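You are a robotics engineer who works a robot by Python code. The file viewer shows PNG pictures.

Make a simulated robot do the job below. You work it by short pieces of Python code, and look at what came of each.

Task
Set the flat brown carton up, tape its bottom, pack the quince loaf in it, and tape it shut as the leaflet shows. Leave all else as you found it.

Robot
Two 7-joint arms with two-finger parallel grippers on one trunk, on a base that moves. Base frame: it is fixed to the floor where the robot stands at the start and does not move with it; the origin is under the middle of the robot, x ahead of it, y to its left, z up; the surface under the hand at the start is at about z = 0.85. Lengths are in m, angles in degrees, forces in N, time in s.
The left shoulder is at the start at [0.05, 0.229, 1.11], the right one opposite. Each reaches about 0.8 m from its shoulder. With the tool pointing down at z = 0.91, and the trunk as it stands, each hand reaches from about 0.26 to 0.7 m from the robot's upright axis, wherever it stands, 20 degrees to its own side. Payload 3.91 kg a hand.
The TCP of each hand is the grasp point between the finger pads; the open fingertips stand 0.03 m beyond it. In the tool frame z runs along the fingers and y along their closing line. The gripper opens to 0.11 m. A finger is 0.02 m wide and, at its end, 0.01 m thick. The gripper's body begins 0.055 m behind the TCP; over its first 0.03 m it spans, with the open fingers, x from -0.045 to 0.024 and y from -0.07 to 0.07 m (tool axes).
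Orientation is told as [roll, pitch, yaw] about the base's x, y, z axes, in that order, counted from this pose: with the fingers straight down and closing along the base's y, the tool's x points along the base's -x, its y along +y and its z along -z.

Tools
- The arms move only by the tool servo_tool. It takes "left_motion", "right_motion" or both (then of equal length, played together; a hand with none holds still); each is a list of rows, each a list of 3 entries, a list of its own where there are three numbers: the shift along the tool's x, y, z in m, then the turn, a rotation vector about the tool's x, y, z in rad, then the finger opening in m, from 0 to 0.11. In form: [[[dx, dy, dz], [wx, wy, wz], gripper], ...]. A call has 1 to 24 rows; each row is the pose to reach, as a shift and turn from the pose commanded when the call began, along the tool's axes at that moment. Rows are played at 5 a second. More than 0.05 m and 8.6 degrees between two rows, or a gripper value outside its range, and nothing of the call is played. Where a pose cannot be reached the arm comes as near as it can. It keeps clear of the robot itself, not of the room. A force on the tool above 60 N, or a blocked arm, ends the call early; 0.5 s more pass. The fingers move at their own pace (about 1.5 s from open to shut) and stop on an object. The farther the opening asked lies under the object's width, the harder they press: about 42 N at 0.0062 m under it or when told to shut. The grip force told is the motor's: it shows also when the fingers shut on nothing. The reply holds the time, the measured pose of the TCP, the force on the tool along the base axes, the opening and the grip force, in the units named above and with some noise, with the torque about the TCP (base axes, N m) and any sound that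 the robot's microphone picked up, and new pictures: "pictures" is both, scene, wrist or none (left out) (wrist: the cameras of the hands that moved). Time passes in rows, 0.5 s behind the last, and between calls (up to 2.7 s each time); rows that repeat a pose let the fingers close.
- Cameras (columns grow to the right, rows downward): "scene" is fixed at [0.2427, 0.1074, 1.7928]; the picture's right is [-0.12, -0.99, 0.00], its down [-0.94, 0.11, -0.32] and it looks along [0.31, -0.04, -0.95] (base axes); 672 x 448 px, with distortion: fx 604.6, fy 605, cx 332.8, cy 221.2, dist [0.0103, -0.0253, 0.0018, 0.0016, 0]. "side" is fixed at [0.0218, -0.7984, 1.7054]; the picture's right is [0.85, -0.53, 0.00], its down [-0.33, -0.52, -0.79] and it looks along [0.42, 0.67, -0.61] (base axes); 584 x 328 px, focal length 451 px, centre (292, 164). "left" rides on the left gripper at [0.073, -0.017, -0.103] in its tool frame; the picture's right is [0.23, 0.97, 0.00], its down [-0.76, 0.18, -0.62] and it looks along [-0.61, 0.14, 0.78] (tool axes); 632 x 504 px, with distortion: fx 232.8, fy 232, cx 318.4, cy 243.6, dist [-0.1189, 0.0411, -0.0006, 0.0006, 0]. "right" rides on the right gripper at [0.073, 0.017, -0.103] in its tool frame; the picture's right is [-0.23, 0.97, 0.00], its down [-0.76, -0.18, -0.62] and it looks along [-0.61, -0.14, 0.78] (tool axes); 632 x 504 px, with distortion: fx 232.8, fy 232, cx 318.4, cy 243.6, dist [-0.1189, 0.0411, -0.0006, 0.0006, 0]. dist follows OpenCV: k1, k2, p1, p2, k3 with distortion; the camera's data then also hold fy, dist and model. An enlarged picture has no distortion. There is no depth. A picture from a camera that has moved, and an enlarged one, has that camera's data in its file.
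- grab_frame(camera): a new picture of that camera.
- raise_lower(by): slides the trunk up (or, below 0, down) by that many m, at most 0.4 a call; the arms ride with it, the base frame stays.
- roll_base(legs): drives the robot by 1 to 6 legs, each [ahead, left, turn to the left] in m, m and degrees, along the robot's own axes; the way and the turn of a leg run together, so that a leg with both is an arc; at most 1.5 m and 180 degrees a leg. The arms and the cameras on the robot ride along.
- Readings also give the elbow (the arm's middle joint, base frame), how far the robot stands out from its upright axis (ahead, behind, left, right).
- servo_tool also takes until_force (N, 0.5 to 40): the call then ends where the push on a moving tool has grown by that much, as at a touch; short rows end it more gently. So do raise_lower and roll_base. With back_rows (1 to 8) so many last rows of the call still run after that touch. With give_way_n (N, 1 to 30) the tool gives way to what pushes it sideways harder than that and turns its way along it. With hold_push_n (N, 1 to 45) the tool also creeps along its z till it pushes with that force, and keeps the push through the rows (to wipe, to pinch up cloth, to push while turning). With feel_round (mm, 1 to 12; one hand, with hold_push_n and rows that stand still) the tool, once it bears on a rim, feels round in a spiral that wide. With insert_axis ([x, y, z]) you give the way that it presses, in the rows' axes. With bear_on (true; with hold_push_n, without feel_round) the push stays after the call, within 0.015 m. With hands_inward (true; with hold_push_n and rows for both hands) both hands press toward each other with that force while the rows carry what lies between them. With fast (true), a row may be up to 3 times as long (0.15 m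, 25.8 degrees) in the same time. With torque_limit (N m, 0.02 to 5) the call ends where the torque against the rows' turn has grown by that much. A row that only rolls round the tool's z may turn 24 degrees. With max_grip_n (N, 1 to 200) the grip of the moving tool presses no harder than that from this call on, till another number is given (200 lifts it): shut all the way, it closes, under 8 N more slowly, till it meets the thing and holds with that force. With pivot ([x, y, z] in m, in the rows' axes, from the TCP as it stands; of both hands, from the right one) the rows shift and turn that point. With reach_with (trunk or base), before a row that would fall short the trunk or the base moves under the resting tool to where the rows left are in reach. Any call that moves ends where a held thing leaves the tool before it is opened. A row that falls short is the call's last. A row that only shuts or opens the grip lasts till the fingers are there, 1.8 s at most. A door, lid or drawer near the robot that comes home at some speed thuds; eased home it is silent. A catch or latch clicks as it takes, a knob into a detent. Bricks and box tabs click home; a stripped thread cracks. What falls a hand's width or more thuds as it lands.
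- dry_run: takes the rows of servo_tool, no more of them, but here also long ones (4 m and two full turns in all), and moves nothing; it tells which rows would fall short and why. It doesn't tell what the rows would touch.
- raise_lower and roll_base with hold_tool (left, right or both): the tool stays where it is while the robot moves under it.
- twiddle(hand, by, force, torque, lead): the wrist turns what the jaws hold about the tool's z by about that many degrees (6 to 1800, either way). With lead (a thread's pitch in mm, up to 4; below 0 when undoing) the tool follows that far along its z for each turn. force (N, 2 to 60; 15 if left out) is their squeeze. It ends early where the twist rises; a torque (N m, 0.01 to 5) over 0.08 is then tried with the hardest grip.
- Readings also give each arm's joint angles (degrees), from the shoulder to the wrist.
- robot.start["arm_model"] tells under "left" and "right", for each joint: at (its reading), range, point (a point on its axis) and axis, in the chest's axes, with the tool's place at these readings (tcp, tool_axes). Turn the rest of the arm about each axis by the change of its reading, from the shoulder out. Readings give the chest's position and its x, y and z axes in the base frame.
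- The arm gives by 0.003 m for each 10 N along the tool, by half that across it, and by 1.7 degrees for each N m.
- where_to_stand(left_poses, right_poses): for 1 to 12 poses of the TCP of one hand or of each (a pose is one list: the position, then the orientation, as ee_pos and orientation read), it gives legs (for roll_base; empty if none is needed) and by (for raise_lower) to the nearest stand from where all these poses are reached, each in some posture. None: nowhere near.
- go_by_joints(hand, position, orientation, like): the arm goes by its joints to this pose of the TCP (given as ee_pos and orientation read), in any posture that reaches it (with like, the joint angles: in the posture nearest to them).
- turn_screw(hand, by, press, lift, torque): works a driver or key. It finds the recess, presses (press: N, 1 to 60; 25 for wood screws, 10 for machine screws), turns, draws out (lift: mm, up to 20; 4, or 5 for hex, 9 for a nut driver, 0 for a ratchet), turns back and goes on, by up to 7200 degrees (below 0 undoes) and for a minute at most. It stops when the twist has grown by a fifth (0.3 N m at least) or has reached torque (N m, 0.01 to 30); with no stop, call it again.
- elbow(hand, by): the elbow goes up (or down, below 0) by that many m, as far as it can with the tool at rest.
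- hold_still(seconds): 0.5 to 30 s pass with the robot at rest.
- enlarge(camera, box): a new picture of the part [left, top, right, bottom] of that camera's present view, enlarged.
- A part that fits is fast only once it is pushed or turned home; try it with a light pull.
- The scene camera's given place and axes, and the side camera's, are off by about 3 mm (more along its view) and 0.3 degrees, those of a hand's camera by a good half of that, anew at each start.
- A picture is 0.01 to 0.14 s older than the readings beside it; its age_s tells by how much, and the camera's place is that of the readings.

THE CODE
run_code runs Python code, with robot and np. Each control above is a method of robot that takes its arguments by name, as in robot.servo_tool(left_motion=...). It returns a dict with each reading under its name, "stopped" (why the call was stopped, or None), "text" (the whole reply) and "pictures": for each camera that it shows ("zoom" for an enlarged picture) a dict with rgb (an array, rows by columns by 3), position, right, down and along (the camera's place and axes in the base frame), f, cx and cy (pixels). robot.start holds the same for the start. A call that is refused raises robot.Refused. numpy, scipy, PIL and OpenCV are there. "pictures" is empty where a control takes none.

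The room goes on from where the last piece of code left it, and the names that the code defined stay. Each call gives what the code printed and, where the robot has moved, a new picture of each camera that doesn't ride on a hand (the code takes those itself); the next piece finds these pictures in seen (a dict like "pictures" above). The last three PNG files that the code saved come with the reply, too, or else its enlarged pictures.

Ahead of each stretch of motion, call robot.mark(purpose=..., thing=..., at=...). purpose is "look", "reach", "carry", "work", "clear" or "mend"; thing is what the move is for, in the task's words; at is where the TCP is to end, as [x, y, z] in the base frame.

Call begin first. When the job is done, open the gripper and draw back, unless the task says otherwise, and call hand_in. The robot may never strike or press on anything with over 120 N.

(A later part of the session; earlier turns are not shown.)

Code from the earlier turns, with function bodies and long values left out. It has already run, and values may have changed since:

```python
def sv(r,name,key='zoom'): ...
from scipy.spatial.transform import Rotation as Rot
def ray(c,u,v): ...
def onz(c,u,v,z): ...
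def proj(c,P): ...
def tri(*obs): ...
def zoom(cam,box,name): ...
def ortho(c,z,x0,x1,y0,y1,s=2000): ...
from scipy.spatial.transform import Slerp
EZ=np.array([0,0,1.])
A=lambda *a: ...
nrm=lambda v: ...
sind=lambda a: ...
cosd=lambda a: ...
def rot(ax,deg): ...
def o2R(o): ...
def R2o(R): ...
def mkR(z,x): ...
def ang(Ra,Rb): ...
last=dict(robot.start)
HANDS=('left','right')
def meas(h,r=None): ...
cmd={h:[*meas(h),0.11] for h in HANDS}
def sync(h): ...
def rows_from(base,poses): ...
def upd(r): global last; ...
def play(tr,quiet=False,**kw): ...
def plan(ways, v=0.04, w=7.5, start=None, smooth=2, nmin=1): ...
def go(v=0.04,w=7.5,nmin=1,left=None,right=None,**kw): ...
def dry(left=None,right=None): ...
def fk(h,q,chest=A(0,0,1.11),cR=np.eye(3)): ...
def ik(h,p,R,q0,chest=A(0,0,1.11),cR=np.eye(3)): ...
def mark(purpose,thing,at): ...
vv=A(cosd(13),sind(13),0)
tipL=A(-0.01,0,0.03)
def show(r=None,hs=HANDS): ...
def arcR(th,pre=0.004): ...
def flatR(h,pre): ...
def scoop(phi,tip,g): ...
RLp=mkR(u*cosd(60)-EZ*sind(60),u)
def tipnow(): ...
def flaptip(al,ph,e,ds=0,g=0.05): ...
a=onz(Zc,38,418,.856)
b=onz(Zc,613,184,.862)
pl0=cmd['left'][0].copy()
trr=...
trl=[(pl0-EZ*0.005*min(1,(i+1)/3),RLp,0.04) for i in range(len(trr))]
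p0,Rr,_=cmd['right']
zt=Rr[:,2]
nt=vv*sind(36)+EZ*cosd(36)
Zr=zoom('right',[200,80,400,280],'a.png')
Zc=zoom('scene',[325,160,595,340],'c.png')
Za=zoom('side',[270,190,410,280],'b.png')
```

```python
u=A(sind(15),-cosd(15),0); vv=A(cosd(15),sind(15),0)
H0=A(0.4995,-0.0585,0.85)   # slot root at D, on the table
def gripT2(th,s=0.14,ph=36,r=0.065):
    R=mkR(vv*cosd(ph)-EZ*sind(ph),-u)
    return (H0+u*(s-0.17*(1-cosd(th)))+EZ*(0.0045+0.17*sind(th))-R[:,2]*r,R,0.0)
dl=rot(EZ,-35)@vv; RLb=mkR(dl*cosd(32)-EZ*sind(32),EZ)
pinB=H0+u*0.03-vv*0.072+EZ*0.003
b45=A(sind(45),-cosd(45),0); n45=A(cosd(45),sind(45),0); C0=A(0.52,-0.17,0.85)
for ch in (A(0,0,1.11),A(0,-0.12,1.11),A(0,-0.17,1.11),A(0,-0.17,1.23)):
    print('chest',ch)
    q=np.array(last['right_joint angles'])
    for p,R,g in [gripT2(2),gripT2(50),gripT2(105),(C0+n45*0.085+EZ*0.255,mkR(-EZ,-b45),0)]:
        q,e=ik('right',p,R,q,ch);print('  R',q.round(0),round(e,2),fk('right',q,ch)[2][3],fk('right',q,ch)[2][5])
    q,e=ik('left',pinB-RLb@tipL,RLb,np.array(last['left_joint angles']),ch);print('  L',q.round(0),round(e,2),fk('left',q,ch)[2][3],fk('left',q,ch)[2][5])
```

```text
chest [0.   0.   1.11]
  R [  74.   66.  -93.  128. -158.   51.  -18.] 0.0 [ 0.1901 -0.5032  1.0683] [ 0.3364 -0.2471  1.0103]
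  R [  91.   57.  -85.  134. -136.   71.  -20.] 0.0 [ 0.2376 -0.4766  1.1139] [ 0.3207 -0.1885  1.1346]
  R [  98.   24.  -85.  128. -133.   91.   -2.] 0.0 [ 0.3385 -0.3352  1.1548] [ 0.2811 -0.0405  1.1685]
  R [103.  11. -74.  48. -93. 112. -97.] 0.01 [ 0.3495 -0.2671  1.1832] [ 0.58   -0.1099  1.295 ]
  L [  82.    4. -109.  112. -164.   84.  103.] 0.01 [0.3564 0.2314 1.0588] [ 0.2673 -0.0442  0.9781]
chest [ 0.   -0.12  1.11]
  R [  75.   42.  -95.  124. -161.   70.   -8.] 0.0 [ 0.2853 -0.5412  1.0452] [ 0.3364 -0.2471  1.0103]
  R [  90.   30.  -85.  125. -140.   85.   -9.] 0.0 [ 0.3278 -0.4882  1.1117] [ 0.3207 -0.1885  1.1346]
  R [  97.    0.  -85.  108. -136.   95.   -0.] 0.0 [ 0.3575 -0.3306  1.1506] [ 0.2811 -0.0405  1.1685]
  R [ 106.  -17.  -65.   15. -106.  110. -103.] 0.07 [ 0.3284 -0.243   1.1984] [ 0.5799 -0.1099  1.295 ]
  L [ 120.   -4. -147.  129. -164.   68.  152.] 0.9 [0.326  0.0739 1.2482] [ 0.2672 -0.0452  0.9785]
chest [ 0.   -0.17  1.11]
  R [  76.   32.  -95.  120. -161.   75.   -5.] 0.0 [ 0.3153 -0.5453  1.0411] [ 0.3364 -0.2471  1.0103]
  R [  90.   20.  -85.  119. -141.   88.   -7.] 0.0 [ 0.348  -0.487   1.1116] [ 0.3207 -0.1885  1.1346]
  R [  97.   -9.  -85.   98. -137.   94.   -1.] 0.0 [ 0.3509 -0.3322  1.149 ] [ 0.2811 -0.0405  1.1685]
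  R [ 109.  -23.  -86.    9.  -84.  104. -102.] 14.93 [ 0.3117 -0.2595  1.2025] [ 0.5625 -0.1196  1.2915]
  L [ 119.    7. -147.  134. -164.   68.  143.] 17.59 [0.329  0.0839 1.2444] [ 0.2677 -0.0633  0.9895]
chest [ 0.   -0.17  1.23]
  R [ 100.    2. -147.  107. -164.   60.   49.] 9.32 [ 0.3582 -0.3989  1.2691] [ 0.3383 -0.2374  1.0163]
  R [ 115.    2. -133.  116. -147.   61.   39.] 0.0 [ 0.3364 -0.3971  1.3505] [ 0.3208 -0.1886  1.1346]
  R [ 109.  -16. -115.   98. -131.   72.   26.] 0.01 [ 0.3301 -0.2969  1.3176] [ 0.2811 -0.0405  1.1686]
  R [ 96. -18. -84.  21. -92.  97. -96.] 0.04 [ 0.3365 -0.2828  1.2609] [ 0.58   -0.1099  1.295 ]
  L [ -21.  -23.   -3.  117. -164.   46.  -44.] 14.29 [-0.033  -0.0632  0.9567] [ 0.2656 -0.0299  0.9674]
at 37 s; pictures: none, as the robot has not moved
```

```python
H0=A(0.5000,-0.0585,0.85)
def flaptip(al,ph,e,s,g):
    edge=H0+u*s-vv*0.085*cosd(al)+EZ*(0.0095+0.085*sind(al))
    return scoop(ph,edge+e*(vv*cosd(ph)-EZ*sind(ph)),g)
p,R=meas('right'); sg=-np.sign(R[2,1]); print('tip now',(p+R@A(0,sg*.025,.03)-H0)@np.c_[u,vv,EZ], 'model',(flaptip(19,36,.005,.052,.05)[0]-p))
w1=[flaptip(17,36,0.012,0.07,0.04),flaptip(17,36,0.030,0.135,0.025)]
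dry(right=w1+[flaptip(36,36,0.030,0.135,0.003)])
```

```text
tip now [ 0.0504 -0.0722  0.0334] model [-0.0036 -0.0031  0.0008]
every row is in reach
at 37 s; pictures: scene, side
```

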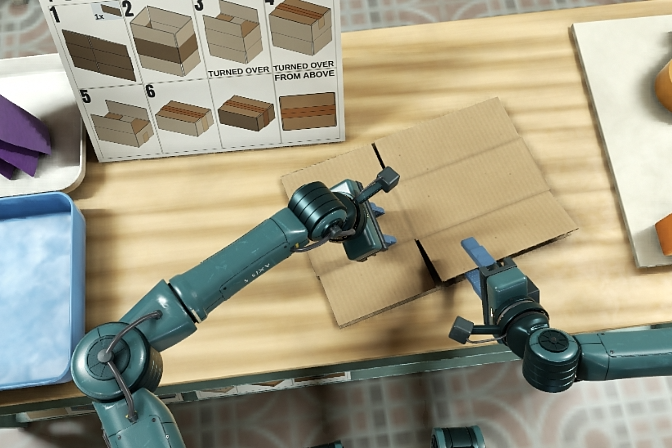

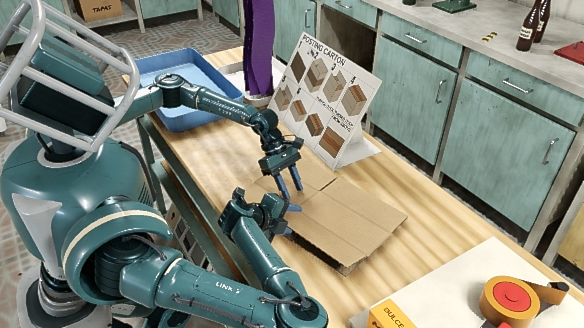

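```python
H0=A(0.5000,-0.0585,0.85)+vv*0.0025
w1=[flaptip(17,36,0.012,0.07,0.04),flaptip(17,36,0.030,0.135,0.028)]
mark('reach','flat brown carton',w1[-1][0])
r=go(right=w1,v=0.012)
Zr=zoom('right',[150,40,450,300],'a.png'); Zc=zoom('scene',[325,160,595,340],'c.png')
```

```text
right p [ 0.4665 -0.2079  0.8955] o [ 54.    0.1 -74.7] F [-2.1 -0.9 -2.3] T [-0.03  0.04  0.03] w 0.0274 g 1.1 q [  75.   68.  -96.  131. -161.   52.  -15.] err [-0.3 -0.7 -0.2]
t 39.5 stopped None chest [-0.0015, -0.0011, 1.1104] {}
at 40 s; pictures: scene, side, a.png, c.png
```

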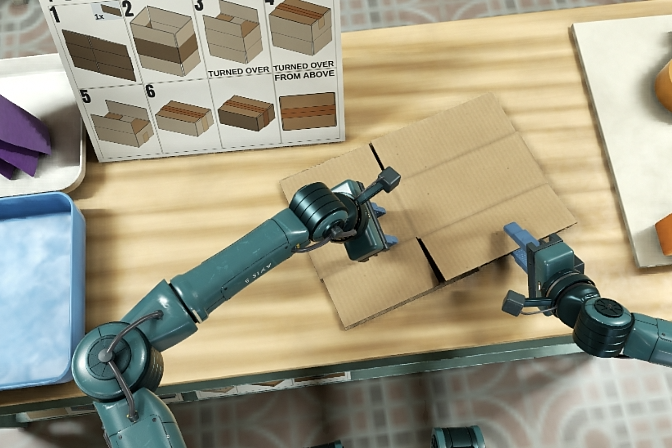

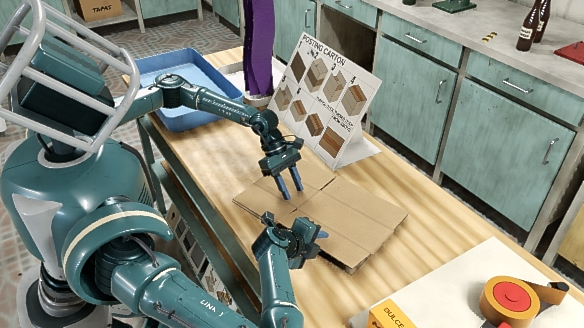

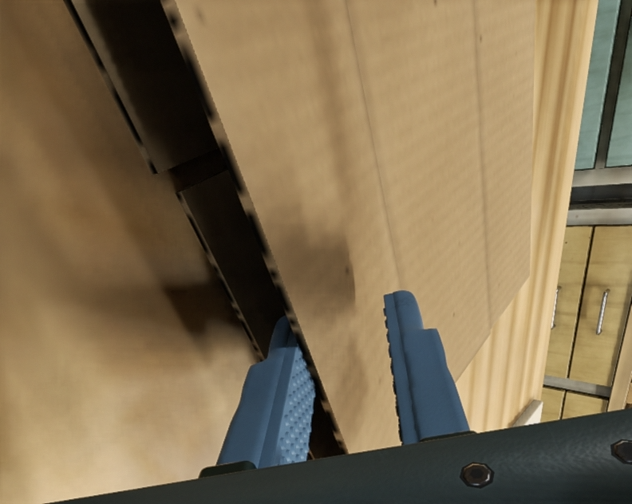

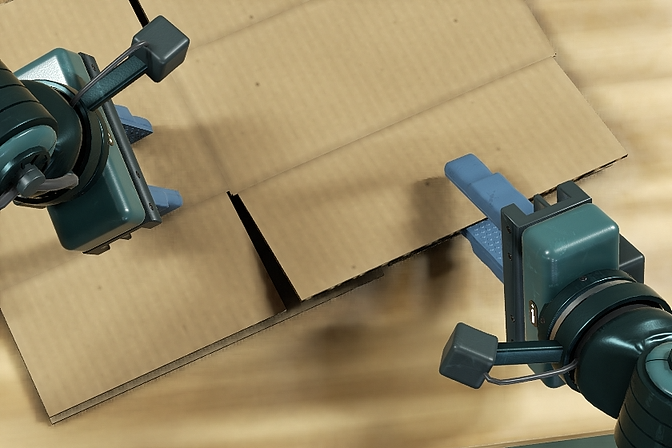

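```python
a=onz(Zc,52,422,.856);b=onz(Zc,384,276,.860);print(np.degrees(np.arctan2((b-a)[0],-(b-a)[1])))
a=onz(Zc,237,195,.866);b=onz(Zc,553,55,.866);print(np.degrees(np.arctan2((b-a)[0],-(b-a)[1])),a,b)
p,R=meas('right'); sg=-np.sign(R[2,1]); 
def onplane(c,uu,v_,P0,n):
    o,d=ray(c,uu,v_); return o+d*((P0-o)@n)/(d@n)
P0=p+R@A(0,sg*0.0137,0)
for uv in ((161,0),(296,345),(315,385),(341,455),(287,317)):
    q=onplane(Zr,*uv,P0,R[:,1]); print(R.T@(q-p),q)
```

```text
16.542769652990767
17.476132799077668 [ 0.5038 -0.0646  0.866 ] [ 0.5743 -0.2885  0.866 ]
[ 0.0898 -0.0137 -0.0038] [ 0.4321 -0.1242  0.8868]
[ 0.016  -0.0137  0.0006] [ 0.455  -0.1944  0.8841]
[-0.0023 -0.0137  0.0052] [ 0.4634 -0.2112  0.8814]
[-0.0369 -0.0137  0.0061] [ 0.4732 -0.2443  0.8808]
[ 0.0245 -0.0137  0.0019] [ 0.4537 -0.1859  0.8834]
at 40 s; pictures: none, as the robot has not moved
```

```python
u=A(sind(17),-cosd(17),0); vv=A(cosd(17),sind(17),0)
edge=A(0.4625,-0.209,0.85)
H0=A(0.5032,-0.0595,0.85); sG=(edge-H0)@u; print(sG,(edge-H0)@vv)
H0=edge-u*sG+vv*0.082
w1=[flaptip(22,36,0.028,sG,0.02),flaptip(29,36,0.029,sG,0.011),flaptip(36,36,0.029,sG,0.003)]
w1.append((w1[-1][0],w1[-1][1],0.0))
mark('reach','flat brown carton',w1[-1][0])
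tr=plan({'right':w1},v=0.006); tr['right']+= [w1[-1]]
r=play(tr)
Zr=zoom('right',[150,40,450,300],'a.png'); Zc=zoom('scene',[325,160,595,340],'c.png')
```

```text
0.13106803263425842 -0.08263117342374465
right p [ 0.4748 -0.2055  0.9131] o [ 55.   -0.1 -73. ] F [-2.7 -1.1  1.6] T [ 0.08 -0.37  0.07] w 0.0023 g 42.4 q [  77.   68.  -95.  130. -157.   50.  -19.] err [-0.4 -0.4  1.8]
t 40.5 stopped None chest [-0.0017, -0.0011, 1.1104] {}
at 40 s; pictures: scene, side, a.png, c.png
```

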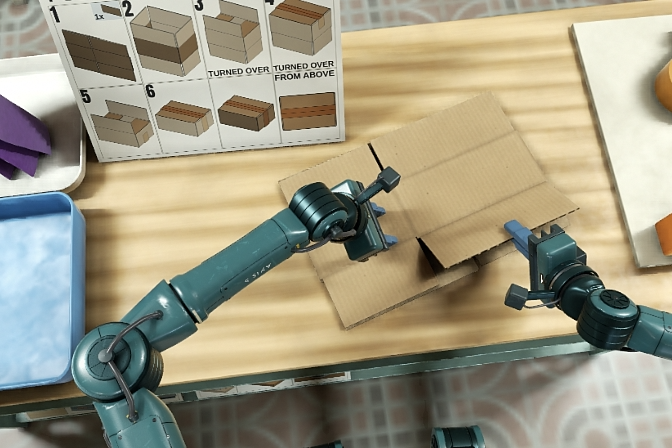

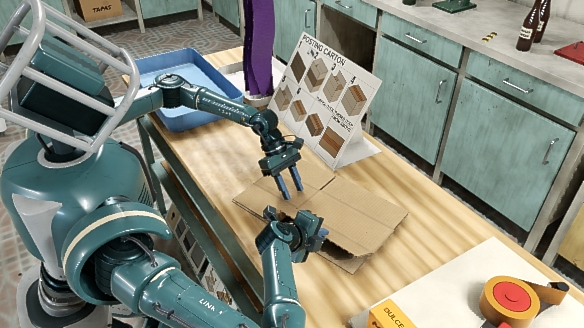

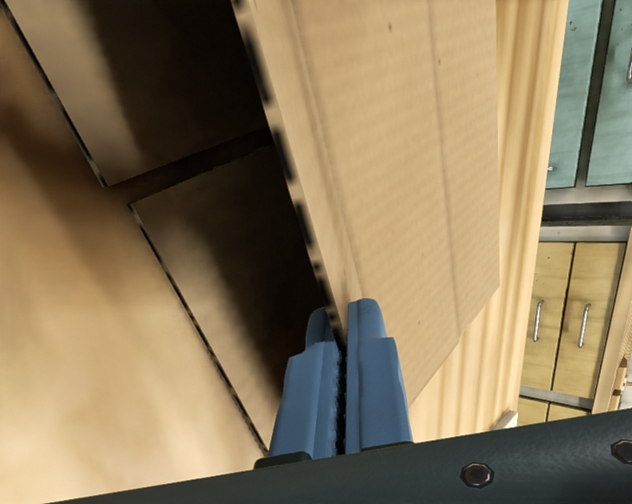

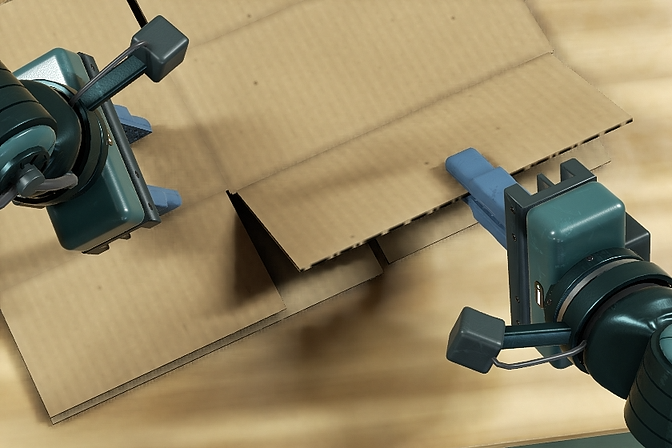

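```python
B1c=onz(Zr,105,187,.854); print('B1 corner',B1c,onz(Zr,5,5,.854),onz(Zc,382,272,.854),onz(Zc,52,422,.853)); print((B1c-H0)@np.c_[u,vv], (onz(Zr,5,5,.854)-H0)@np.c_[u,vv])
def lpin(pt,hd=38,el=28,g=0.03,roll=4):
    dl=rot(EZ,-hd)@vv; R=mkR(dl*cosd(el)-EZ*sind(el),EZ)@rot(EZ,-roll)
    return (pt-R@A(-0.01,-g/2-0.005,0.03),R,g)
pinB=H0+u*0.028-vv*0.069+EZ*0.003
pg,Rg,_=cmd['right']
def arcT(th): return (pg+u*0.17*(cosd(th)-cosd(2))+EZ*0.17*(sind(th)-sind(2)),Rg,0.0)
print(lpin(pinB)[1][:,1])
up=(cmd['left'][0]+EZ*0.04,RLp,0.04)
mid=(A(0.43,0.0,0.93),Slerp([0,1],Rot.from_matrix([RLp,lpin(pinB)[1]]))(0.6).as_matrix(),0.03)
for hd in (38,45):
    L=[up,mid,lpin(pinB-vv*0.03-u*0.02+EZ*0.015,hd),lpin(pinB,hd)]
    dry(L+[L[-1]]*4,[tuple(cmd['right'])]*4+[arcT(t) for t in (15,40,70,105)])
```

```text
B1 corner [ 0.4448 -0.1477  0.854 ] [ 0.4339 -0.1117  0.854 ] [ 0.4452 -0.1504  0.854 ] [0.376  0.0713 0.853 ]
[ 0.0673 -0.081 ] [ 0.0296 -0.0809]
[-0.3269 -0.943   0.0616]
every row is in reach
every row is in reach
at 40 s; pictures: scene, side
```

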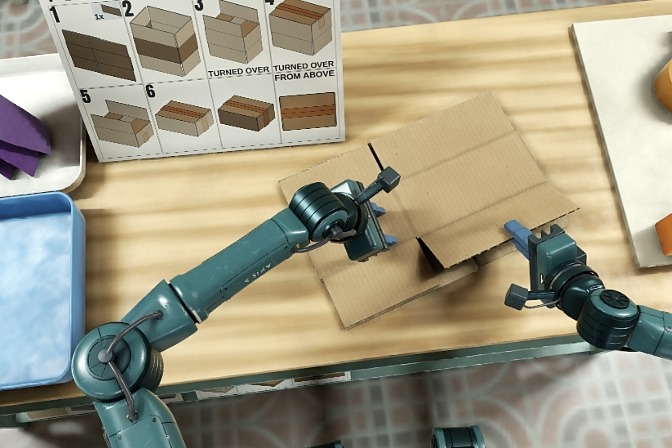

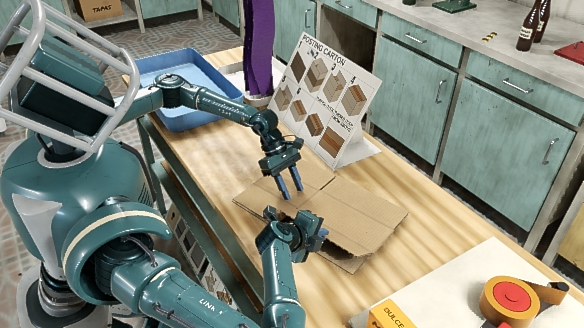

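```python
from scipy.spatial import cKDTree
def boxpts(lo,hi,d=0.007):
    ax=[np.linspace(l,h,max(2,int((h-l)/d)+1)) for l,h in zip(lo,hi)]
    G=np.stack(np.meshgrid(*ax,indexing='ij'),-1).reshape(-1,3)
    return G[np.any(np.isclose(G,lo)|np.isclose(G,hi),1)]
def handparts(h,g):
    s=1 if h=='right' else -1; w=g/2
    th=np.linspace(0,2*np.pi,24,endpoint=False)
    return dict(fing=np.vstack([boxpts((-.01,w,0),(.01,w+.01,.03)),boxpts((-.01,-w-.01,0),(.01,-w,.03)),boxpts((-.011,w,-.055),(.011,w+.017,0)),boxpts((-.011,-w-.017,-.055),(.011,-w,0))]),
      body=np.vstack([boxpts((-.045,-.07,-.11),(.024,.07,-.055))]+[np.c_[.042*np.cos(th),.042*np.sin(th),np.full(24,z)] for z in np.arange(-.23,-.1,.01)]),
      cam=np.vstack([boxpts((.062,s*.019-.018,-.135),(.102,s*.019+.018,-.093)),boxpts((.02,-.015,-.145),(.07,.015,-.12))]))
def handpts(h,pose,parts=('fing','body','cam')):
    d=handparts(h,pose[2]); return np.vstack([d[k] for k in parts])@pose[1].T+pose[0]
def mind(a,b): return cKDTree(a).query(b)[0].min()
L=[up,mid,lpin(pinB-vv*0.03-u*0.018+EZ*0.022,40),lpin(pinB+EZ*0.007,40)]
tr=plan({'left':L},v=0.02)
print([round(mind(handpts('left',x),handpts('right',cmd['right'])),3) for x in tr['left']])
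print([round(mind(handpts('left',lpin(pinB,40)),handpts('right',arcT(t))),3) for t in range(2,110,8)])
Q=(handpts('left',lpin(pinB,40))-H0)@np.c_[u,vv,EZ]; print('max v left of slot',Q[Q[:,0]<0][:,1].max(),'min z body',handpts('left',lpin(pinB,40),('body',))[:,2].min())
```

```text
[np.float64(0.137), np.float64(0.134), np.float64(0.123), np.float64(0.112), np.float64(0.104), np.float64(0.098), np.float64(0.095), np.float64(0.088), np.float64(0.071), np.float64(0.054), np.float64(0.04), np.float64(0.033), np.float64(0.034), np.float64(0.036), np.float64(0.03), np.float64(0.029)]
[np.float64(0.031), np.float64(0.027), np.float64(0.029), np.float64(0.029), np.float64(0.035), np.float64(0.045), np.float64(0.054), np.float64(0.043), np.float64(0.03), np.float64(0.017), np.float64(0.02), np.float64(0.022), np.float64(0.021), np.float64(0.022)]
max v left of slot -0.08196295672964848 min z body 0.8589976301163826
at 40 s; pictures: none, as the robot has not moved
```

```python
mark('reach','flat brown carton',lpin(pinB,40)[0])
r=play(tr); show(hs=['right'])
Zr=zoom('right',[100,0,450,300],'a.png'); Zd=zoom('left',[150,50,500,330],'b.png')
```

```text
left p [ 0.4173 -0.1166  0.8846] o [  7.7  61.7 165.7] F [ 0.1 -0.4 -0.5] T [ 0.01  0.   -0.01] w 0.0302 g 0.1 q [  90.   -1. -116.  111. -164.   80.  117.] err [-0.5 -0.5  0.5]
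t 44.1 stopped None chest [-0.0001, -0.0009, 1.1119] {}
right p [ 0.4759 -0.2043  0.9126] o [ 55.    0.3 -72.9] F [ 1.3 -0.9  2.6] T [ 0.37 -0.53  0.06] w 0.0023 g 42.0 q [  77.   68.  -95.  130. -157.   50.  -18.] err [0.7 0.8 1.3]
t 44.1 stopped None chest [-0.0001, -0.0009, 1.1119] {}
at 44 s; pictures: scene, side, a.png, b.png
```

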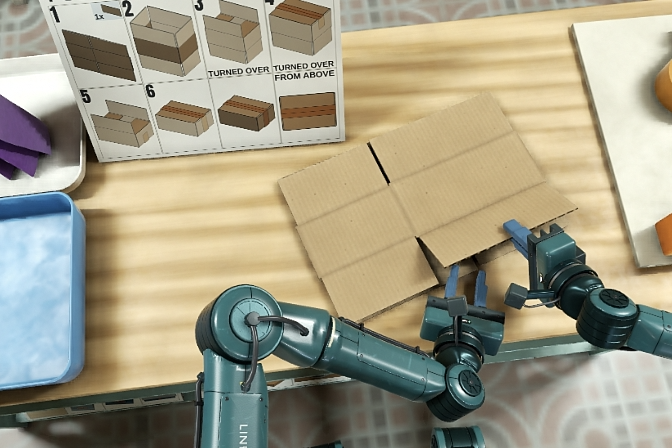

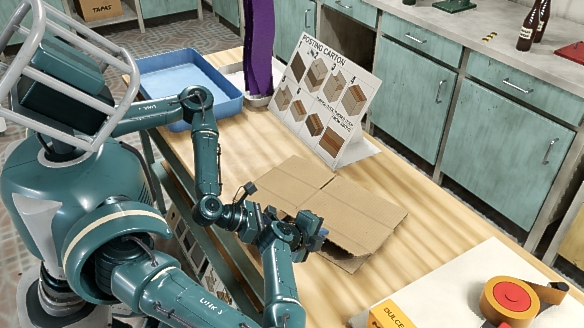

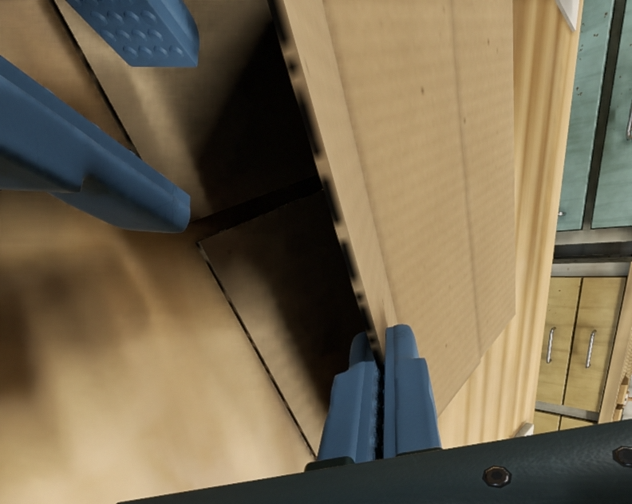

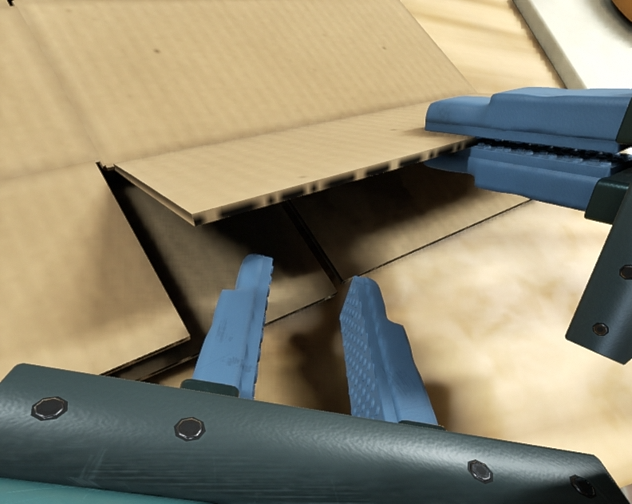

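```python
mark('work','flat brown carton',arcT(30)[0])
r=go(left=[lpin(pinB+vv*0.002-EZ*0.007,40)],v=0.003)
if last['left_ft_force'][2]>6:
    r=play({'right':[arcT(t) for t in np.linspace(4,30,9)]}); show(hs=['left'])
Zd=zoom('left',[100,0,550,330],'b.png');Za=zoom('side',[220,140,420,290],'a.png')
```

```text
left p [ 0.4189 -0.116   0.8772] o [  7.5  62.5 165.5] F [-0.4  0.4 11.8] T [ 0.08 -0.29  0.04] w 0.03 g 0.1 q [  92.   -3. -120.  110. -164.   79.  121.] err [-0.8 -0.5  7.1]
t 45.4 stopped None chest [-0.001, 0.001, 1.1112] {}
right p [ 0.4692 -0.1856  0.989 ] o [ 54.5  -0.3 -73.6] F [ 2.  -2.4 -0.3] T [ 0.01 -0.37 -0.09] w 0.0023 g 42.4 q [  88.   65.  -90.  135. -141.   60.  -23.] err [ 0.6 -2.2 -1.3]
t 47.7 stopped None chest [-0.0014, -0.0003, 1.1115] {}
left p [ 0.4194 -0.1167  0.876 ] o [  7.5  62.6 165.3] F [-0.3 -0.2 13. ] T [ 0.12 -0.33 -0.01] w 0.03 g 0.0 q [  92.   -3. -120.  110. -164.   79.  121.] err [-0.3 -1.2  5.9]
t 47.7 stopped None chest [-0.0014, -0.0003, 1.1115] {}
at 48 s; pictures: scene, side, b.png, a.png
```

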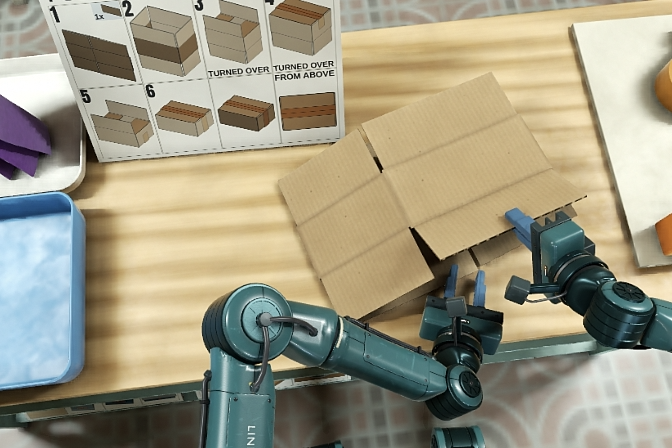

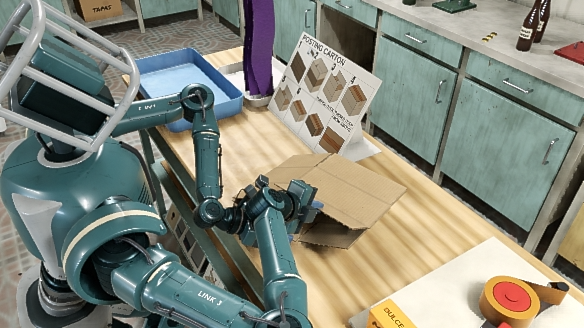

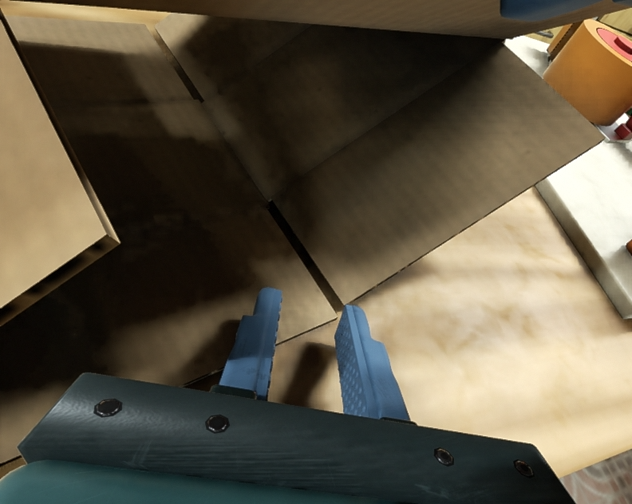

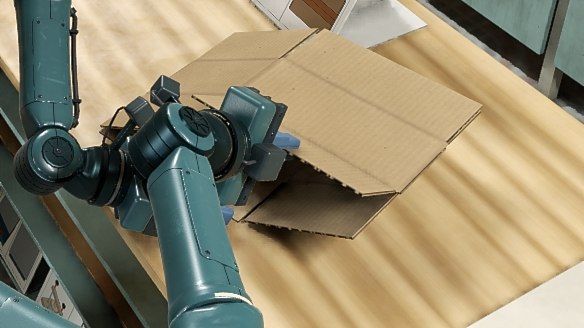

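```python
mark('work','flat brown carton',arcT(105)[0])
r=play({'right':[arcT(t) for t in np.linspace(34,90,14)]}); show(hs=['left'])
Zd=zoom('left',[0,0,632,400],'b.png');Za=zoom('side',[220,100,440,290],'a.png')
```

```text
right p [ 0.425  -0.0433  1.0778] o [ 55.1  -0.2 -73.5] F [ 2.5 -0.2  1.9] T [-0.01 -0.58 -0.21] w 0.0023 g 42.0 q [ 101.   34.  -83.  134. -129.   87.   -6.] err [-0.6 -0.7  2.5]
t 50.9 stopped None chest [-0.0008, 0.0007, 1.1113] {}
left p [ 0.4192 -0.1162  0.8759] o [  7.6  62.6 165.3] F [ 0.3  0.9 12.3] T [ 0.11 -0.34 -0.02] w 0.03 g 0.1 q [  92.   -3. -120.  110. -164.   79.  121.] err [-0.5 -0.7  5.8]
t 50.9 stopped None chest [-0.0008, 0.0007, 1.1113] {}
at 51 s; pictures: scene, side, b.png, a.png
```

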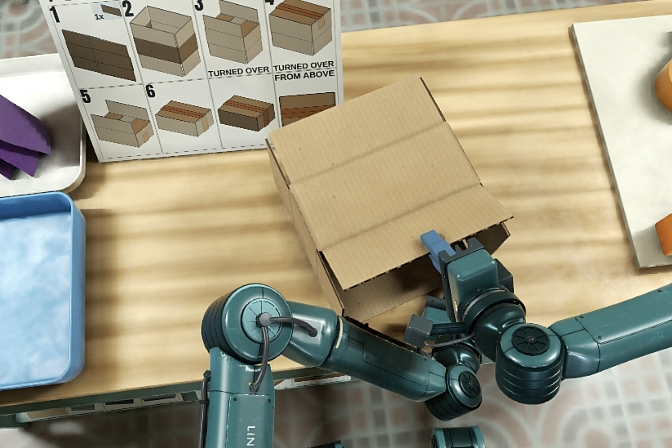

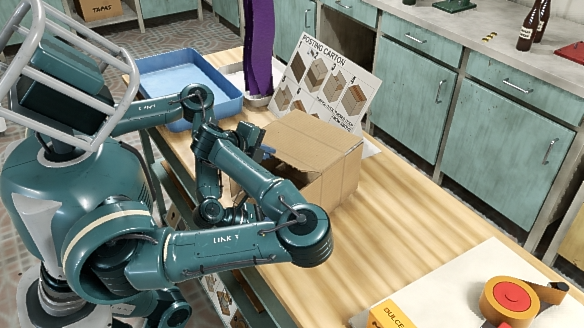

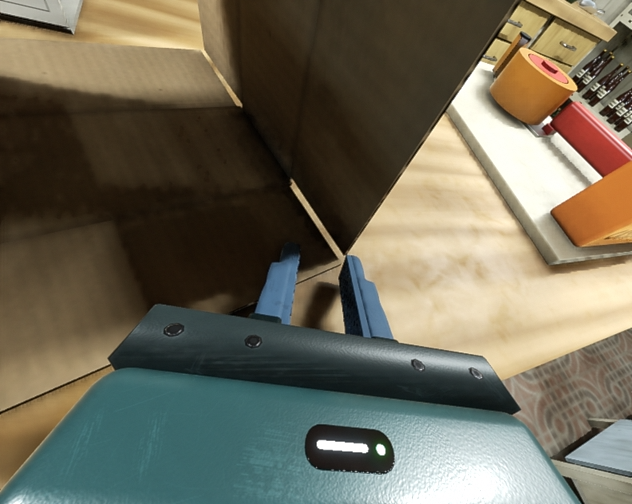

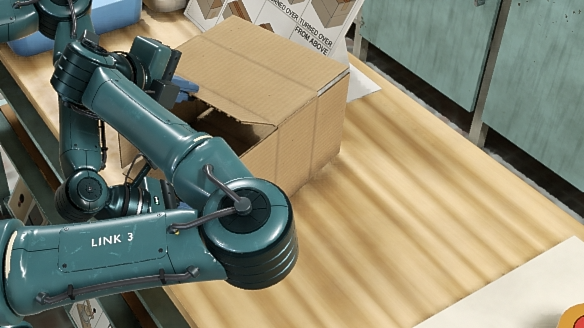

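```python
def fm(h,r=None):
    r=r or last
    return np.array(r[h+'_ft_force'])
r=play({'right':[arcT(t) for t in (94,98,102,105,107,107,107,107)]}); show(hs=['left']); print(r['text'][-600:])
print(fm('right')@np.c_[u,vv,EZ],fm('left')@np.c_[u,vv,EZ])
Zr=zoom('right',[0,0,632,400],'b.png');Za=zoom('side',[220,100,440,290],'a.png')
```

```text
right p [0.4115 0.0042 1.0705] o [ 55.4  -0.3 -73.8] F [ 3.9 -2.6  4. ] T [ 0.09 -0.7  -0.26] w 0.0023 g 42.1 q [ 102.   23.  -86.  130. -131.   91.    1.] err [ 0.5 -0.7  2.6]
t 52.5 stopped None chest [-0.0022, -0.0005, 1.1096] {'left_mean force': [0.56, 0.14, 10.98], 'right_mean force': [4.18, -2.23, 3.66], 'the left forearm leant on something, up to 9 N': ''}
left p [ 0.4182 -0.1164  0.8764] o [  7.5  62.6 165.2] F [-0.2  0.2 10.2] T [ 0.09 -0.26  0.01] w 0.03 g 0.2 q [  92.   -3. -120.  110. -164.   79.  121.] err [-1.5 -0.9  6.3]
t 52.5 stopped None chest [-0.0022, -0.0005, 1.1096] {'left_mean force': [0.56, 0.14, 10.98], 'right_mean force': [4.18, -2.23, 3.66], 'the left forearm leant on something, up to 9 N': ''}
, -2.6, 4.0]
right_mean force: [4.18, -2.23, 3.66]
right_ft_torque: [0.09, -0.7, -0.26]
right_width: 0.0023
right_grip_force: 42.1
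right_joint angles: [102.3, 22.9, -85.6, 130.4, -130.7, 91.2, 1.0]
right_elbow: [0.334, -0.3333, 1.1724]
right joints allow a turn about the tool's z of: [200.0, -210.0]
the left forearm leant on something, up to 9 N
trunk travel left (down, up): [-0.331, 0.172]
robot x, y, heading: [0.0026, -0.0021, -0.1]
stands out: [0.456, 0.295, 0.295, 0.389]
chest position: [-0.0022, -0.0005, 1.1096]
chest axes: [[1.0, 0.0, 0.0019], [0.0, 1.0, -0.0001], [-0.0019, 0.0001, 1.0]]
[3.6266 2.9694 4.    ] [-0.2497 -0.1328 10.2   ]
at 53 s; pictures: scene, side, b.png, a.png
```

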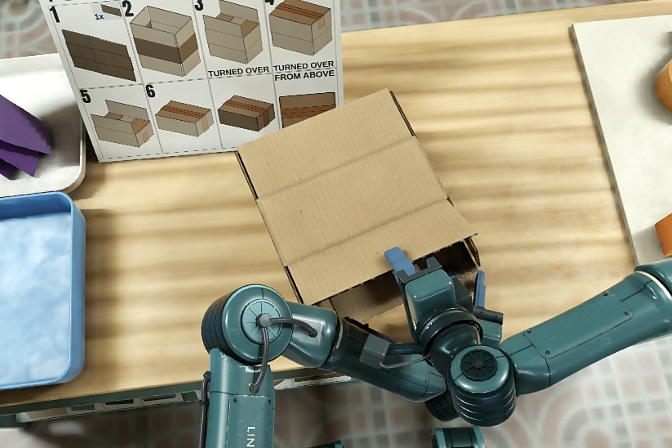

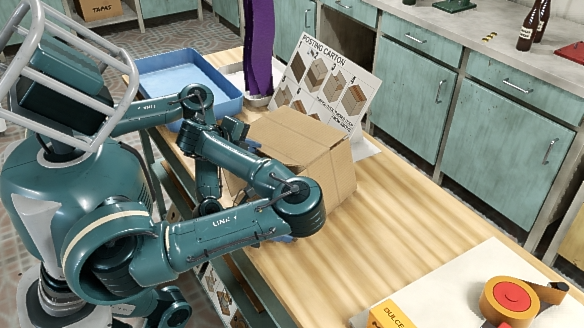

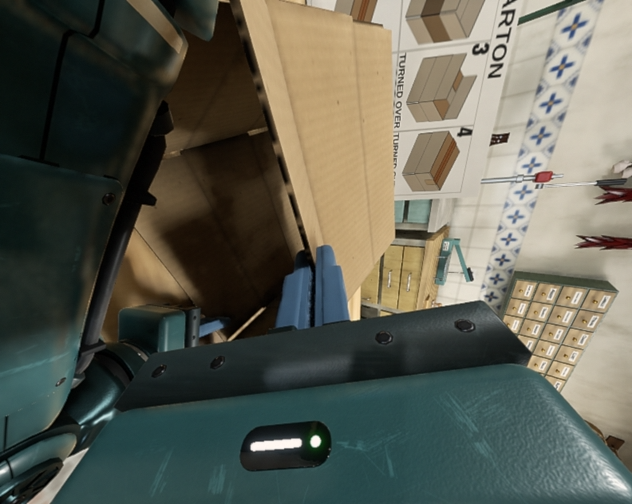

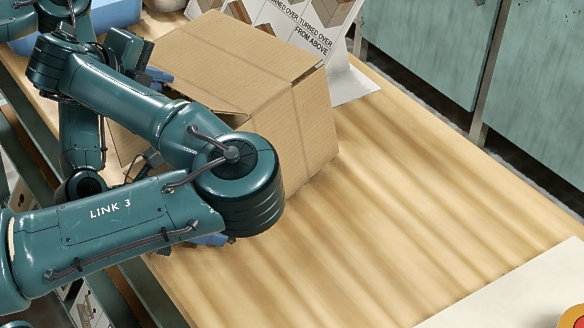

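```python
mark('work','flat brown carton',arcT(90)[0])
r=play({'right':[arcT(t) for t in (103,98,93,90,90,90,90,90)]})
print(np.array(last['right_mean force'])@np.c_[u,vv,EZ],np.array(last['left_mean force'])@np.c_[u,vv,EZ])
Zc=zoom('scene',[230,60,560,340],'b.png')
```

```text
right p [ 0.4258 -0.0415  1.0772] o [ 55.   -0.2 -73.5] F [ 0.  -0.8  2.6] T [ 0.02 -0.56 -0.27] w 0.0023 g 41.7 q [ 102.   34.  -84.  133. -129.   87.   -6.] err [0.2 1.1 1.9]
t 54.2 stopped None chest [0.0002, -0.0001, 1.1115] {'left_mean force': [-0.78, -0.29, 11.62], 'right_mean force': [0.05, -0.62, 3.46], 'the left forearm leant on something, up to 15 N': ''}
[ 0.6075 -0.1335  3.46  ] [ 0.0493 -0.8307 11.62  ]
at 54 s; pictures: scene, side, b.png
```

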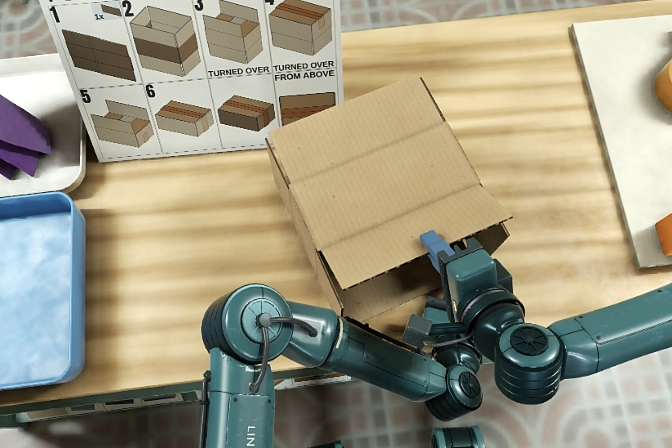

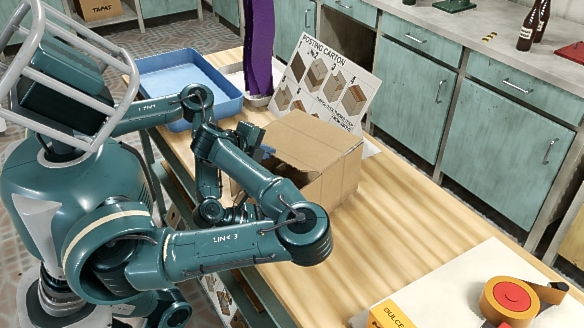

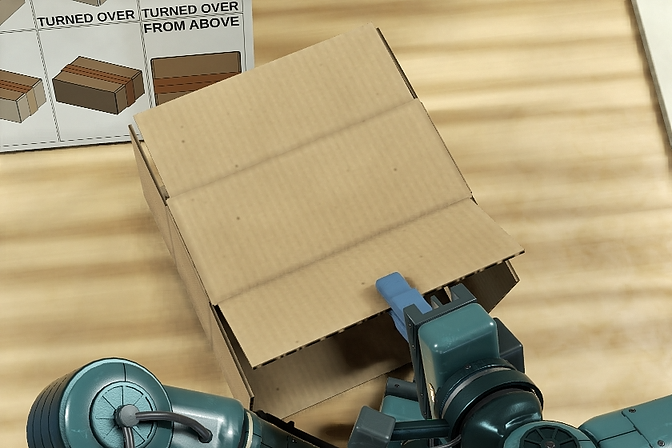

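```python
def chest(): return np.array(last['chest position']),np.array(last['chest axes']).T
def segd(P,a,b):
    t=np.clip((P-a)@(b-a)/((b-a)@(b-a)),0,1); return np.linalg.norm(P-a-t[:,None]*(b-a),axis=1)
def check(tr,obj=None,ch=None,q0=None,every=1,still=None):
    c,cR=ch or chest(); q={h:np.array((q0 or {}).get(h,last[h+'_joint angles']),float) for h in HANDS}
    n=len(next(iter(tr.values())))
    for i in range(n):
        ps={h:(tr[h][i] if h in tr else (still or cmd)[h]) for h in HANDS}; E_={};J={}
        for h in HANDS:
            q[h],E_[h]=ik(h,ps[h][0],ps[h][1],q[h],c,cR); J[h]=fk(h,q[h],c,cR)[2]
        if i%every and i<n-1: continue
        Hh={h:handpts(h,ps[h]) for h in HANDS}
        def arm(P,h): return min(segd(P,J[h][3],J[h][5]).min()-0.048,segd(P,J[h][1],J[h][3]).min()-0.06)
        fa=np.linspace(J['right'][3],J['right'][5],20)
        s='%2d hh %.3f Lh-Rarm %.3f Rh-Larm %.3f aa %.3f'%(i,mind(Hh['left'],Hh['right']),arm(Hh['left'],'right'),arm(Hh['right'],'left'),arm(fa,'left')-0.048)
        if obj is not None:
            O=obj(i); s+=' | obj-Lh %.3f -Larm %.3f -Rarm %.3f'%(mind(O,handpts('left',ps['left'],('body','cam'))),arm(O,'left'),arm(O,'right'))
        print(s,*[f'{h[0]} {q[h].round(0).astype(int).tolist()} e{E_[h]:.0f}' for h in tr])
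    return q
print(last['chest axes'])
RLd=mkR(u*cosd(70)-EZ*sind(70),-u)
RLe=mkR(u*cosd(45)-EZ*sind(45),EZ)
L=[lpin(pinB+EZ*0.006,40),lpin(pinB-vv*0.028-u*0.03+EZ*0.010,46),lpin(pinB-vv*0.04-u*0.14+EZ*0.012,55),lpin(pinB-vv*0.04-u*0.27+EZ*0.02,62),(A(0.37,0.20,0.96),RLe,0.03)]
dry(left=L)
trL=plan({'left':L},v=0.03); check(trL)
for x in trL['left']:
    Q=(handpts('left',x)-H0)@np.c_[u,vv,EZ]; m=(Q[:,0]>-0.2)&(Q[:,0]<-0.15); print(round(Q[m][:,1].max(),3) if m.any() else None,end=' ')
```

```text
[[1.0, 0.0, 0.0012], [0.0, 1.0, -0.0001], [-0.0012, 0.0001, 1.0]]
left hand would fall short: row 3, 4, 5 (row 3: the arm would meet the robot's body; short by 0.081 m and 6.0 degrees; another posture of the arm reaches the last pose; with reach_with the robot looks for a place from which the rows are in reach)
 0 hh 0.013 Lh-Rarm 0.115 Rh-Larm 0.044 aa 0.109 l [96, -3, -122, 115, -163, 79, 124] e0
 1 hh 0.016 Lh-Rarm 0.110 Rh-Larm 0.038 aa 0.110 l [103, -4, -128, 122, -164, 77, 132] e0
 2 hh 0.027 Lh-Rarm 0.117 Rh-Larm 0.013 aa 0.077 l [122, -19, -141, 129, -164, 71, 160] e0
 3 hh 0.046 Lh-Rarm 0.130 Rh-Larm 0.017 aa 0.073 l [127, -23, -144, 134, -164, 73, 167] e11
 4 hh 0.071 Lh-Rarm 0.146 Rh-Larm 0.028 aa 0.081 l [128, -23, -144, 139, -164, 76, 168] e23
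 5 hh 0.099 Lh-Rarm 0.165 Rh-Larm 0.038 aa 0.088 l [129, -23, -146, 143, -164, 79, 169] e35
 6 hh 0.115 Lh-Rarm 0.184 Rh-Larm 0.038 aa 0.089 l [128, -23, -147, 144, -164, 80, 168] e51
 7 hh 0.129 Lh-Rarm 0.203 Rh-Larm 0.055 aa 0.117 l [122, -15, -147, 144, -164, 81, 159] e72
 8 hh 0.148 Lh-Rarm 0.225 Rh-Larm 0.240 aa 0.290 l [0, 61, -39, 144, -164, 32, 36] e34
 9 hh 0.169 Lh-Rarm 0.248 Rh-Larm 0.260 aa 0.290 l [-7, 73, -33, 144, -164, 20, 41] e35
10 hh 0.171 Lh-Rarm 0.253 Rh-Larm 0.260 aa 0.290 l [38, 85, -73, 144, -153, 14, 41] e27
11 hh 0.166 Lh-Rarm 0.253 Rh-Larm 0.249 aa 0.290 l [60, 87, -84, 144, -115, 20, 8] e11
12 hh 0.165 Lh-Rarm 0.255 Rh-Larm 0.243 aa 0.290 l [64, 88, -80, 142, -95, 29, -10] e0
13 hh 0.167 Lh-Rarm 0.258 Rh-Larm 0.245 aa 0.290 l [68, 85, -76, 136, -78, 39, -26] e0
14 hh 0.169 Lh-Rarm 0.262 Rh-Larm 0.249 aa 0.290 l [71, 82, -73, 129, -70, 50, -35] e0
-0.231 -0.206 -0.136 -0.11 -0.101 -0.101 -0.105 -0.099 -0.099 None None None None None None
at 54 s; pictures: scene, side
```

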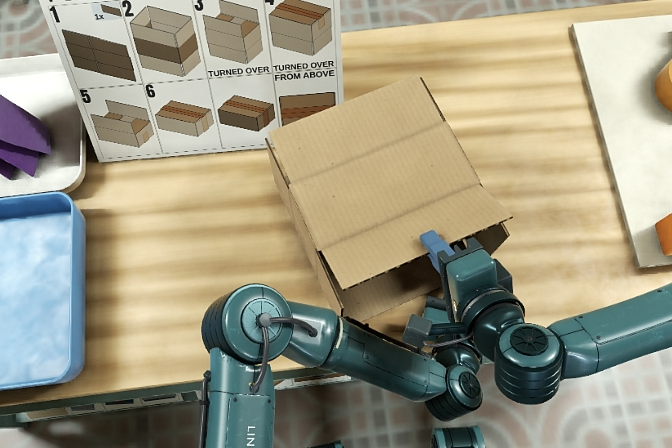

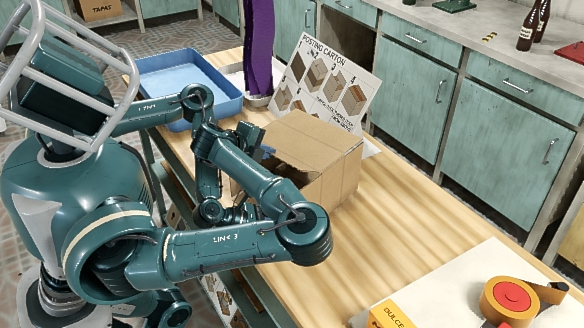

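```python
PSI=25.; bb=A(sind(PSI),-cosd(PSI),0); nn=A(cosd(PSI),sind(PSI),0); C0=A(0.487,-0.20,0.85)
def holdT2(Hp,psi,ph):
    U=A(sind(psi),-cosd(psi),0);V=A(cosd(psi),sind(psi),0)
    R=mkR(V*cosd(ph)-EZ*sind(ph),-U); return (Hp-R[:,2]*0.086,R,0.0)
def tube(pose,bend=21):
    p,R,_=pose; Hp=p+R[:,2]*0.086; U=-R[:,0]; w=rot(U,bend)@R[:,2]; m=rot(U,-90)@w
    return Hp+boxpts((-0.134,-0.085,0),(0.113,0.185,0.175),0.015)@np.stack([U,w,m])
Hs=cmd['right'][0]+cmd['right'][1][:,2]*0.086; print(Hs,(Hs-H0)@np.c_[u,vv,EZ])
Hf=C0+nn*0.0865+bb*0.011+EZ*0.185
Rw=[holdT2(Hs+u*0.004+EZ*0.003,17,36),holdT2(Hs+u*0.12+vv*0.012+EZ*0.008,17,36),holdT2(Hs+u*0.19+vv*0.05+EZ*0.055,18,38),
    holdT2(Hs+u*0.20+vv*0.085+EZ*0.088,20,62),holdT2(Hf+EZ*0.068+nn*0.025,24,78)]
RLw=mkR(bb*cosd(62)-EZ*sind(62),bb)
Lw=[lpin(pinB-vv*0.014+EZ*0.004,42),lpin(pinB-vv*0.015+EZ*0.005,43),lpin(pinB-vv*0.012-u*0.04+EZ*0.015,50,34),(A(0.405,0.0,0.95),mid[1],0.03),(A(0.41,0.06,1.01),RLw,0.03)]
dry(Lw,Rw)
tr=plan({'left':Lw,'right':Rw},v=0.02,w=5)
check(tr,obj=lambda i:tube(tr['right'][i],36 if i<8 else 21),every=2)
print([round(tube(x)[:,2].min(),3) for x in tr['right']])
for x in tr['right']:
    T=tube(x,33); m=T[:,1]>0.0; print(round(T[m][:,0].max(),3) if m.any() else None,end=' ')
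```

```text
[ 0.4921 -0.0223  1.0248] [-0.0388  0.0009  0.1748]
every row is in reach
 0 hh 0.020 Lh-Rarm 0.120 Rh-Larm 0.046 aa 0.111 | obj-Lh 0.013 -Larm 0.021 -Rarm 0.165 l [95, -5, -121, 113, -162, 79, 123] e0 r [102, 35, -84, 133, -127, 85, -7] e0
 2 hh 0.024 Lh-Rarm 0.123 Rh-Larm 0.065 aa 0.129 | obj-Lh 0.014 -Larm 0.044 -Rarm 0.165 l [98, -7, -123, 113, -161, 77, 127] e0 r [102, 43, -84, 134, -126, 80, -12] e0
 4 hh 0.047 Lh-Rarm 0.134 Rh-Larm 0.093 aa 0.153 | obj-Lh 0.019 -Larm 0.069 -Rarm 0.165 l [100, -8, -125, 113, -160, 77, 129] e0 r [102, 51, -84, 133, -124, 74, -19] e0
 6 hh 0.076 Lh-Rarm 0.153 Rh-Larm 0.125 aa 0.182 | obj-Lh 0.021 -Larm 0.098 -Rarm 0.165 l [101, -8, -125, 114, -160, 76, 129] e0 r [102, 58, -84, 131, -122, 69, -27] e0
 8 hh 0.120 Lh-Rarm 0.190 Rh-Larm 0.171 aa 0.226 | obj-Lh 0.026 -Larm 0.116 -Rarm 0.151 l [103, -4, -126, 118, -160, 72, 128] e0 r [103, 59, -83, 124, -115, 67, -36] e0
10 hh 0.166 Lh-Rarm 0.221 Rh-Larm 0.219 aa 0.272 | obj-Lh 0.059 -Larm 0.146 -Rarm 0.151 l [105, 1, -125, 122, -160, 67, 125] e0 r [105, 60, -82, 117, -109, 66, -45] e0
12 hh 0.199 Lh-Rarm 0.245 Rh-Larm 0.261 aa 0.315 | obj-Lh 0.080 -Larm 0.166 -Rarm 0.151 l [107, 9, -124, 126, -159, 62, 117] e0 r [108, 54, -81, 105, -100, 71, -54] e0
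14 hh 0.227 Lh-Rarm 0.269 Rh-Larm 0.295 aa 0.354 | obj-Lh 0.100 -Larm 0.185 -Rarm 0.151 l [111, 19, -123, 131, -154, 54, 105] e0 r [111, 44, -82, 88, -91, 81, -64] e0
16 hh 0.247 Lh-Rarm 0.283 Rh-Larm 0.316 aa 0.372 | obj-Lh 0.123 -Larm 0.205 -Rarm 0.149 l [116, 28, -123, 132, -144, 45, 90] e0 r [114, 34, -83, 70, -86, 90, -72] e0
18 hh 0.226 Lh-Rarm 0.296 Rh-Larm 0.290 aa 0.357 | obj-Lh 0.115 -Larm 0.203 -Rarm 0.146 l [125, 31, -126, 130, -121, 34, 67] e0 r [116, 31, -86, 66, -82, 94, -74] e0
20 hh 0.204 Lh-Rarm 0.284 Rh-Larm 0.264 aa 0.339 | obj-Lh 0.107 -Larm 0.197 -Rarm 0.143 l [126, 37, -121, 126, -91, 37, 32] e0 r [118, 27, -89, 61, -78, 97, -76] e0
22 hh 0.181 Lh-Rarm 0.265 Rh-Larm 0.239 aa 0.317 | obj-Lh 0.098 -Larm 0.186 -Rarm 0.139 l [123, 40, -114, 120, -74, 49, 9] e0 r [120, 23, -93, 56, -74, 100, -79] e0
[np.float64(0.811), np.float64(0.812), np.float64(0.813), np.float64(0.813), np.float64(0.814), np.float64(0.815), np.float64(0.817), np.float64(0.825), np.float64(0.834), np.float64(0.843), np.float64(0.852), np.float64(0.857), np.float64(0.853), np.float64(0.852), np.float64(0.853), np.float64(0.856), np.float64(0.858), np.float64(0.855), np.float64(0.853), np.float64(0.852), np.float64(0.852), np.float64(0.852), np.float64(0.853)]
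0.676 0.679 0.682 0.681 0.684 0.687 0.691 0.697 0.704 0.71 0.721 None None None None None None None 0.71 0.697 0.684 0.671 0.658
at 54 s; pictures: scene, side
```

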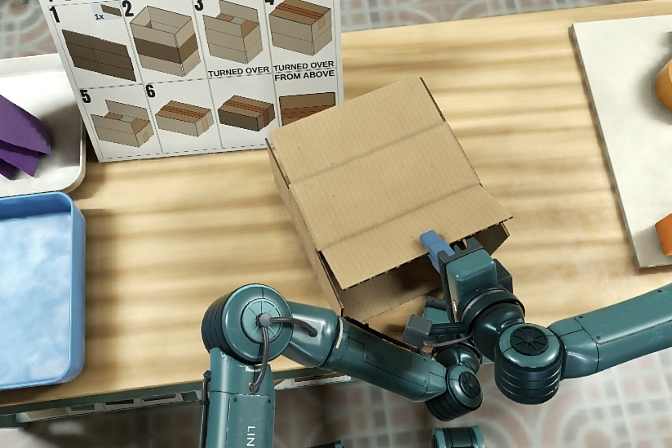

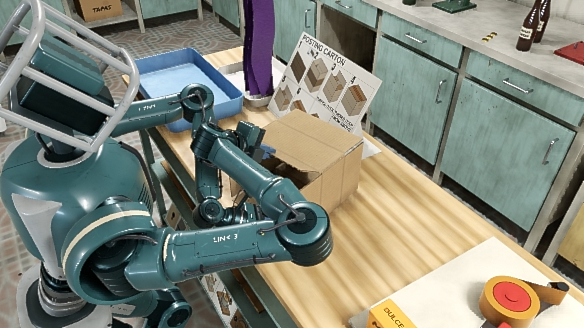

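```python
Rw=[holdT2(Hs+u*0.004+EZ*0.002,17,36),holdT2(Hs+u*0.12+vv*0.008+EZ*0.006,17,36),holdT2(Hs+u*0.19+vv*0.04+EZ*0.058,18,38),
    holdT2(Hs+u*0.20+vv*0.08+EZ*0.098,20,62),holdT2(Hf+EZ*0.082+nn*0.02,24,78)]
Lw[0]=lpin(pinB-vv*0.018+EZ*0.004,42); Lw[1]=lpin(pinB-vv*0.018+EZ*0.005,43)
tr=plan({'left':[lpin(pinB+EZ*0.002,40)]+Lw,'right':[tuple(cmd['right'])]+Rw},v=0.02,w=5)
tr['left']=[lpin(pinB+EZ*0.002,40)]+tr['left']; tr['right']=[tuple(cmd['right'])]+tr['right']
mark('carry','flat brown carton',Rw[-1][0])
r=play(tr,pictures='wrist'); sv(r,'a.png','left'); sv(r,'b.png','right')
```

```text
left p [0.4089 0.0592 1.0105] o [  0.1  27.9 115.2] F [-0.1  0.1  1.1] T [ 0.   -0.05 -0.02] w 0.0302 g 0.1 q [ 130.   37. -122.  120.  -68.   43.    6.] err [-1.1 -0.8  0.5]
right p [ 0.5718 -0.1714  1.2009] o [ 12.5   0.1 -66. ] F [ 1.1 -0.5 -1.5] T [-0.03 -0.06 -0.02] w 0.0023 g 41.6 q [116.  23. -82.  55. -82. 106. -78.] err [-0.   0.8 -0.2]
t 60.1 stopped None chest [-0.0001, -0.0, 1.1104] {}
at 60 s; pictures: scene, side, a.png, b.png
```

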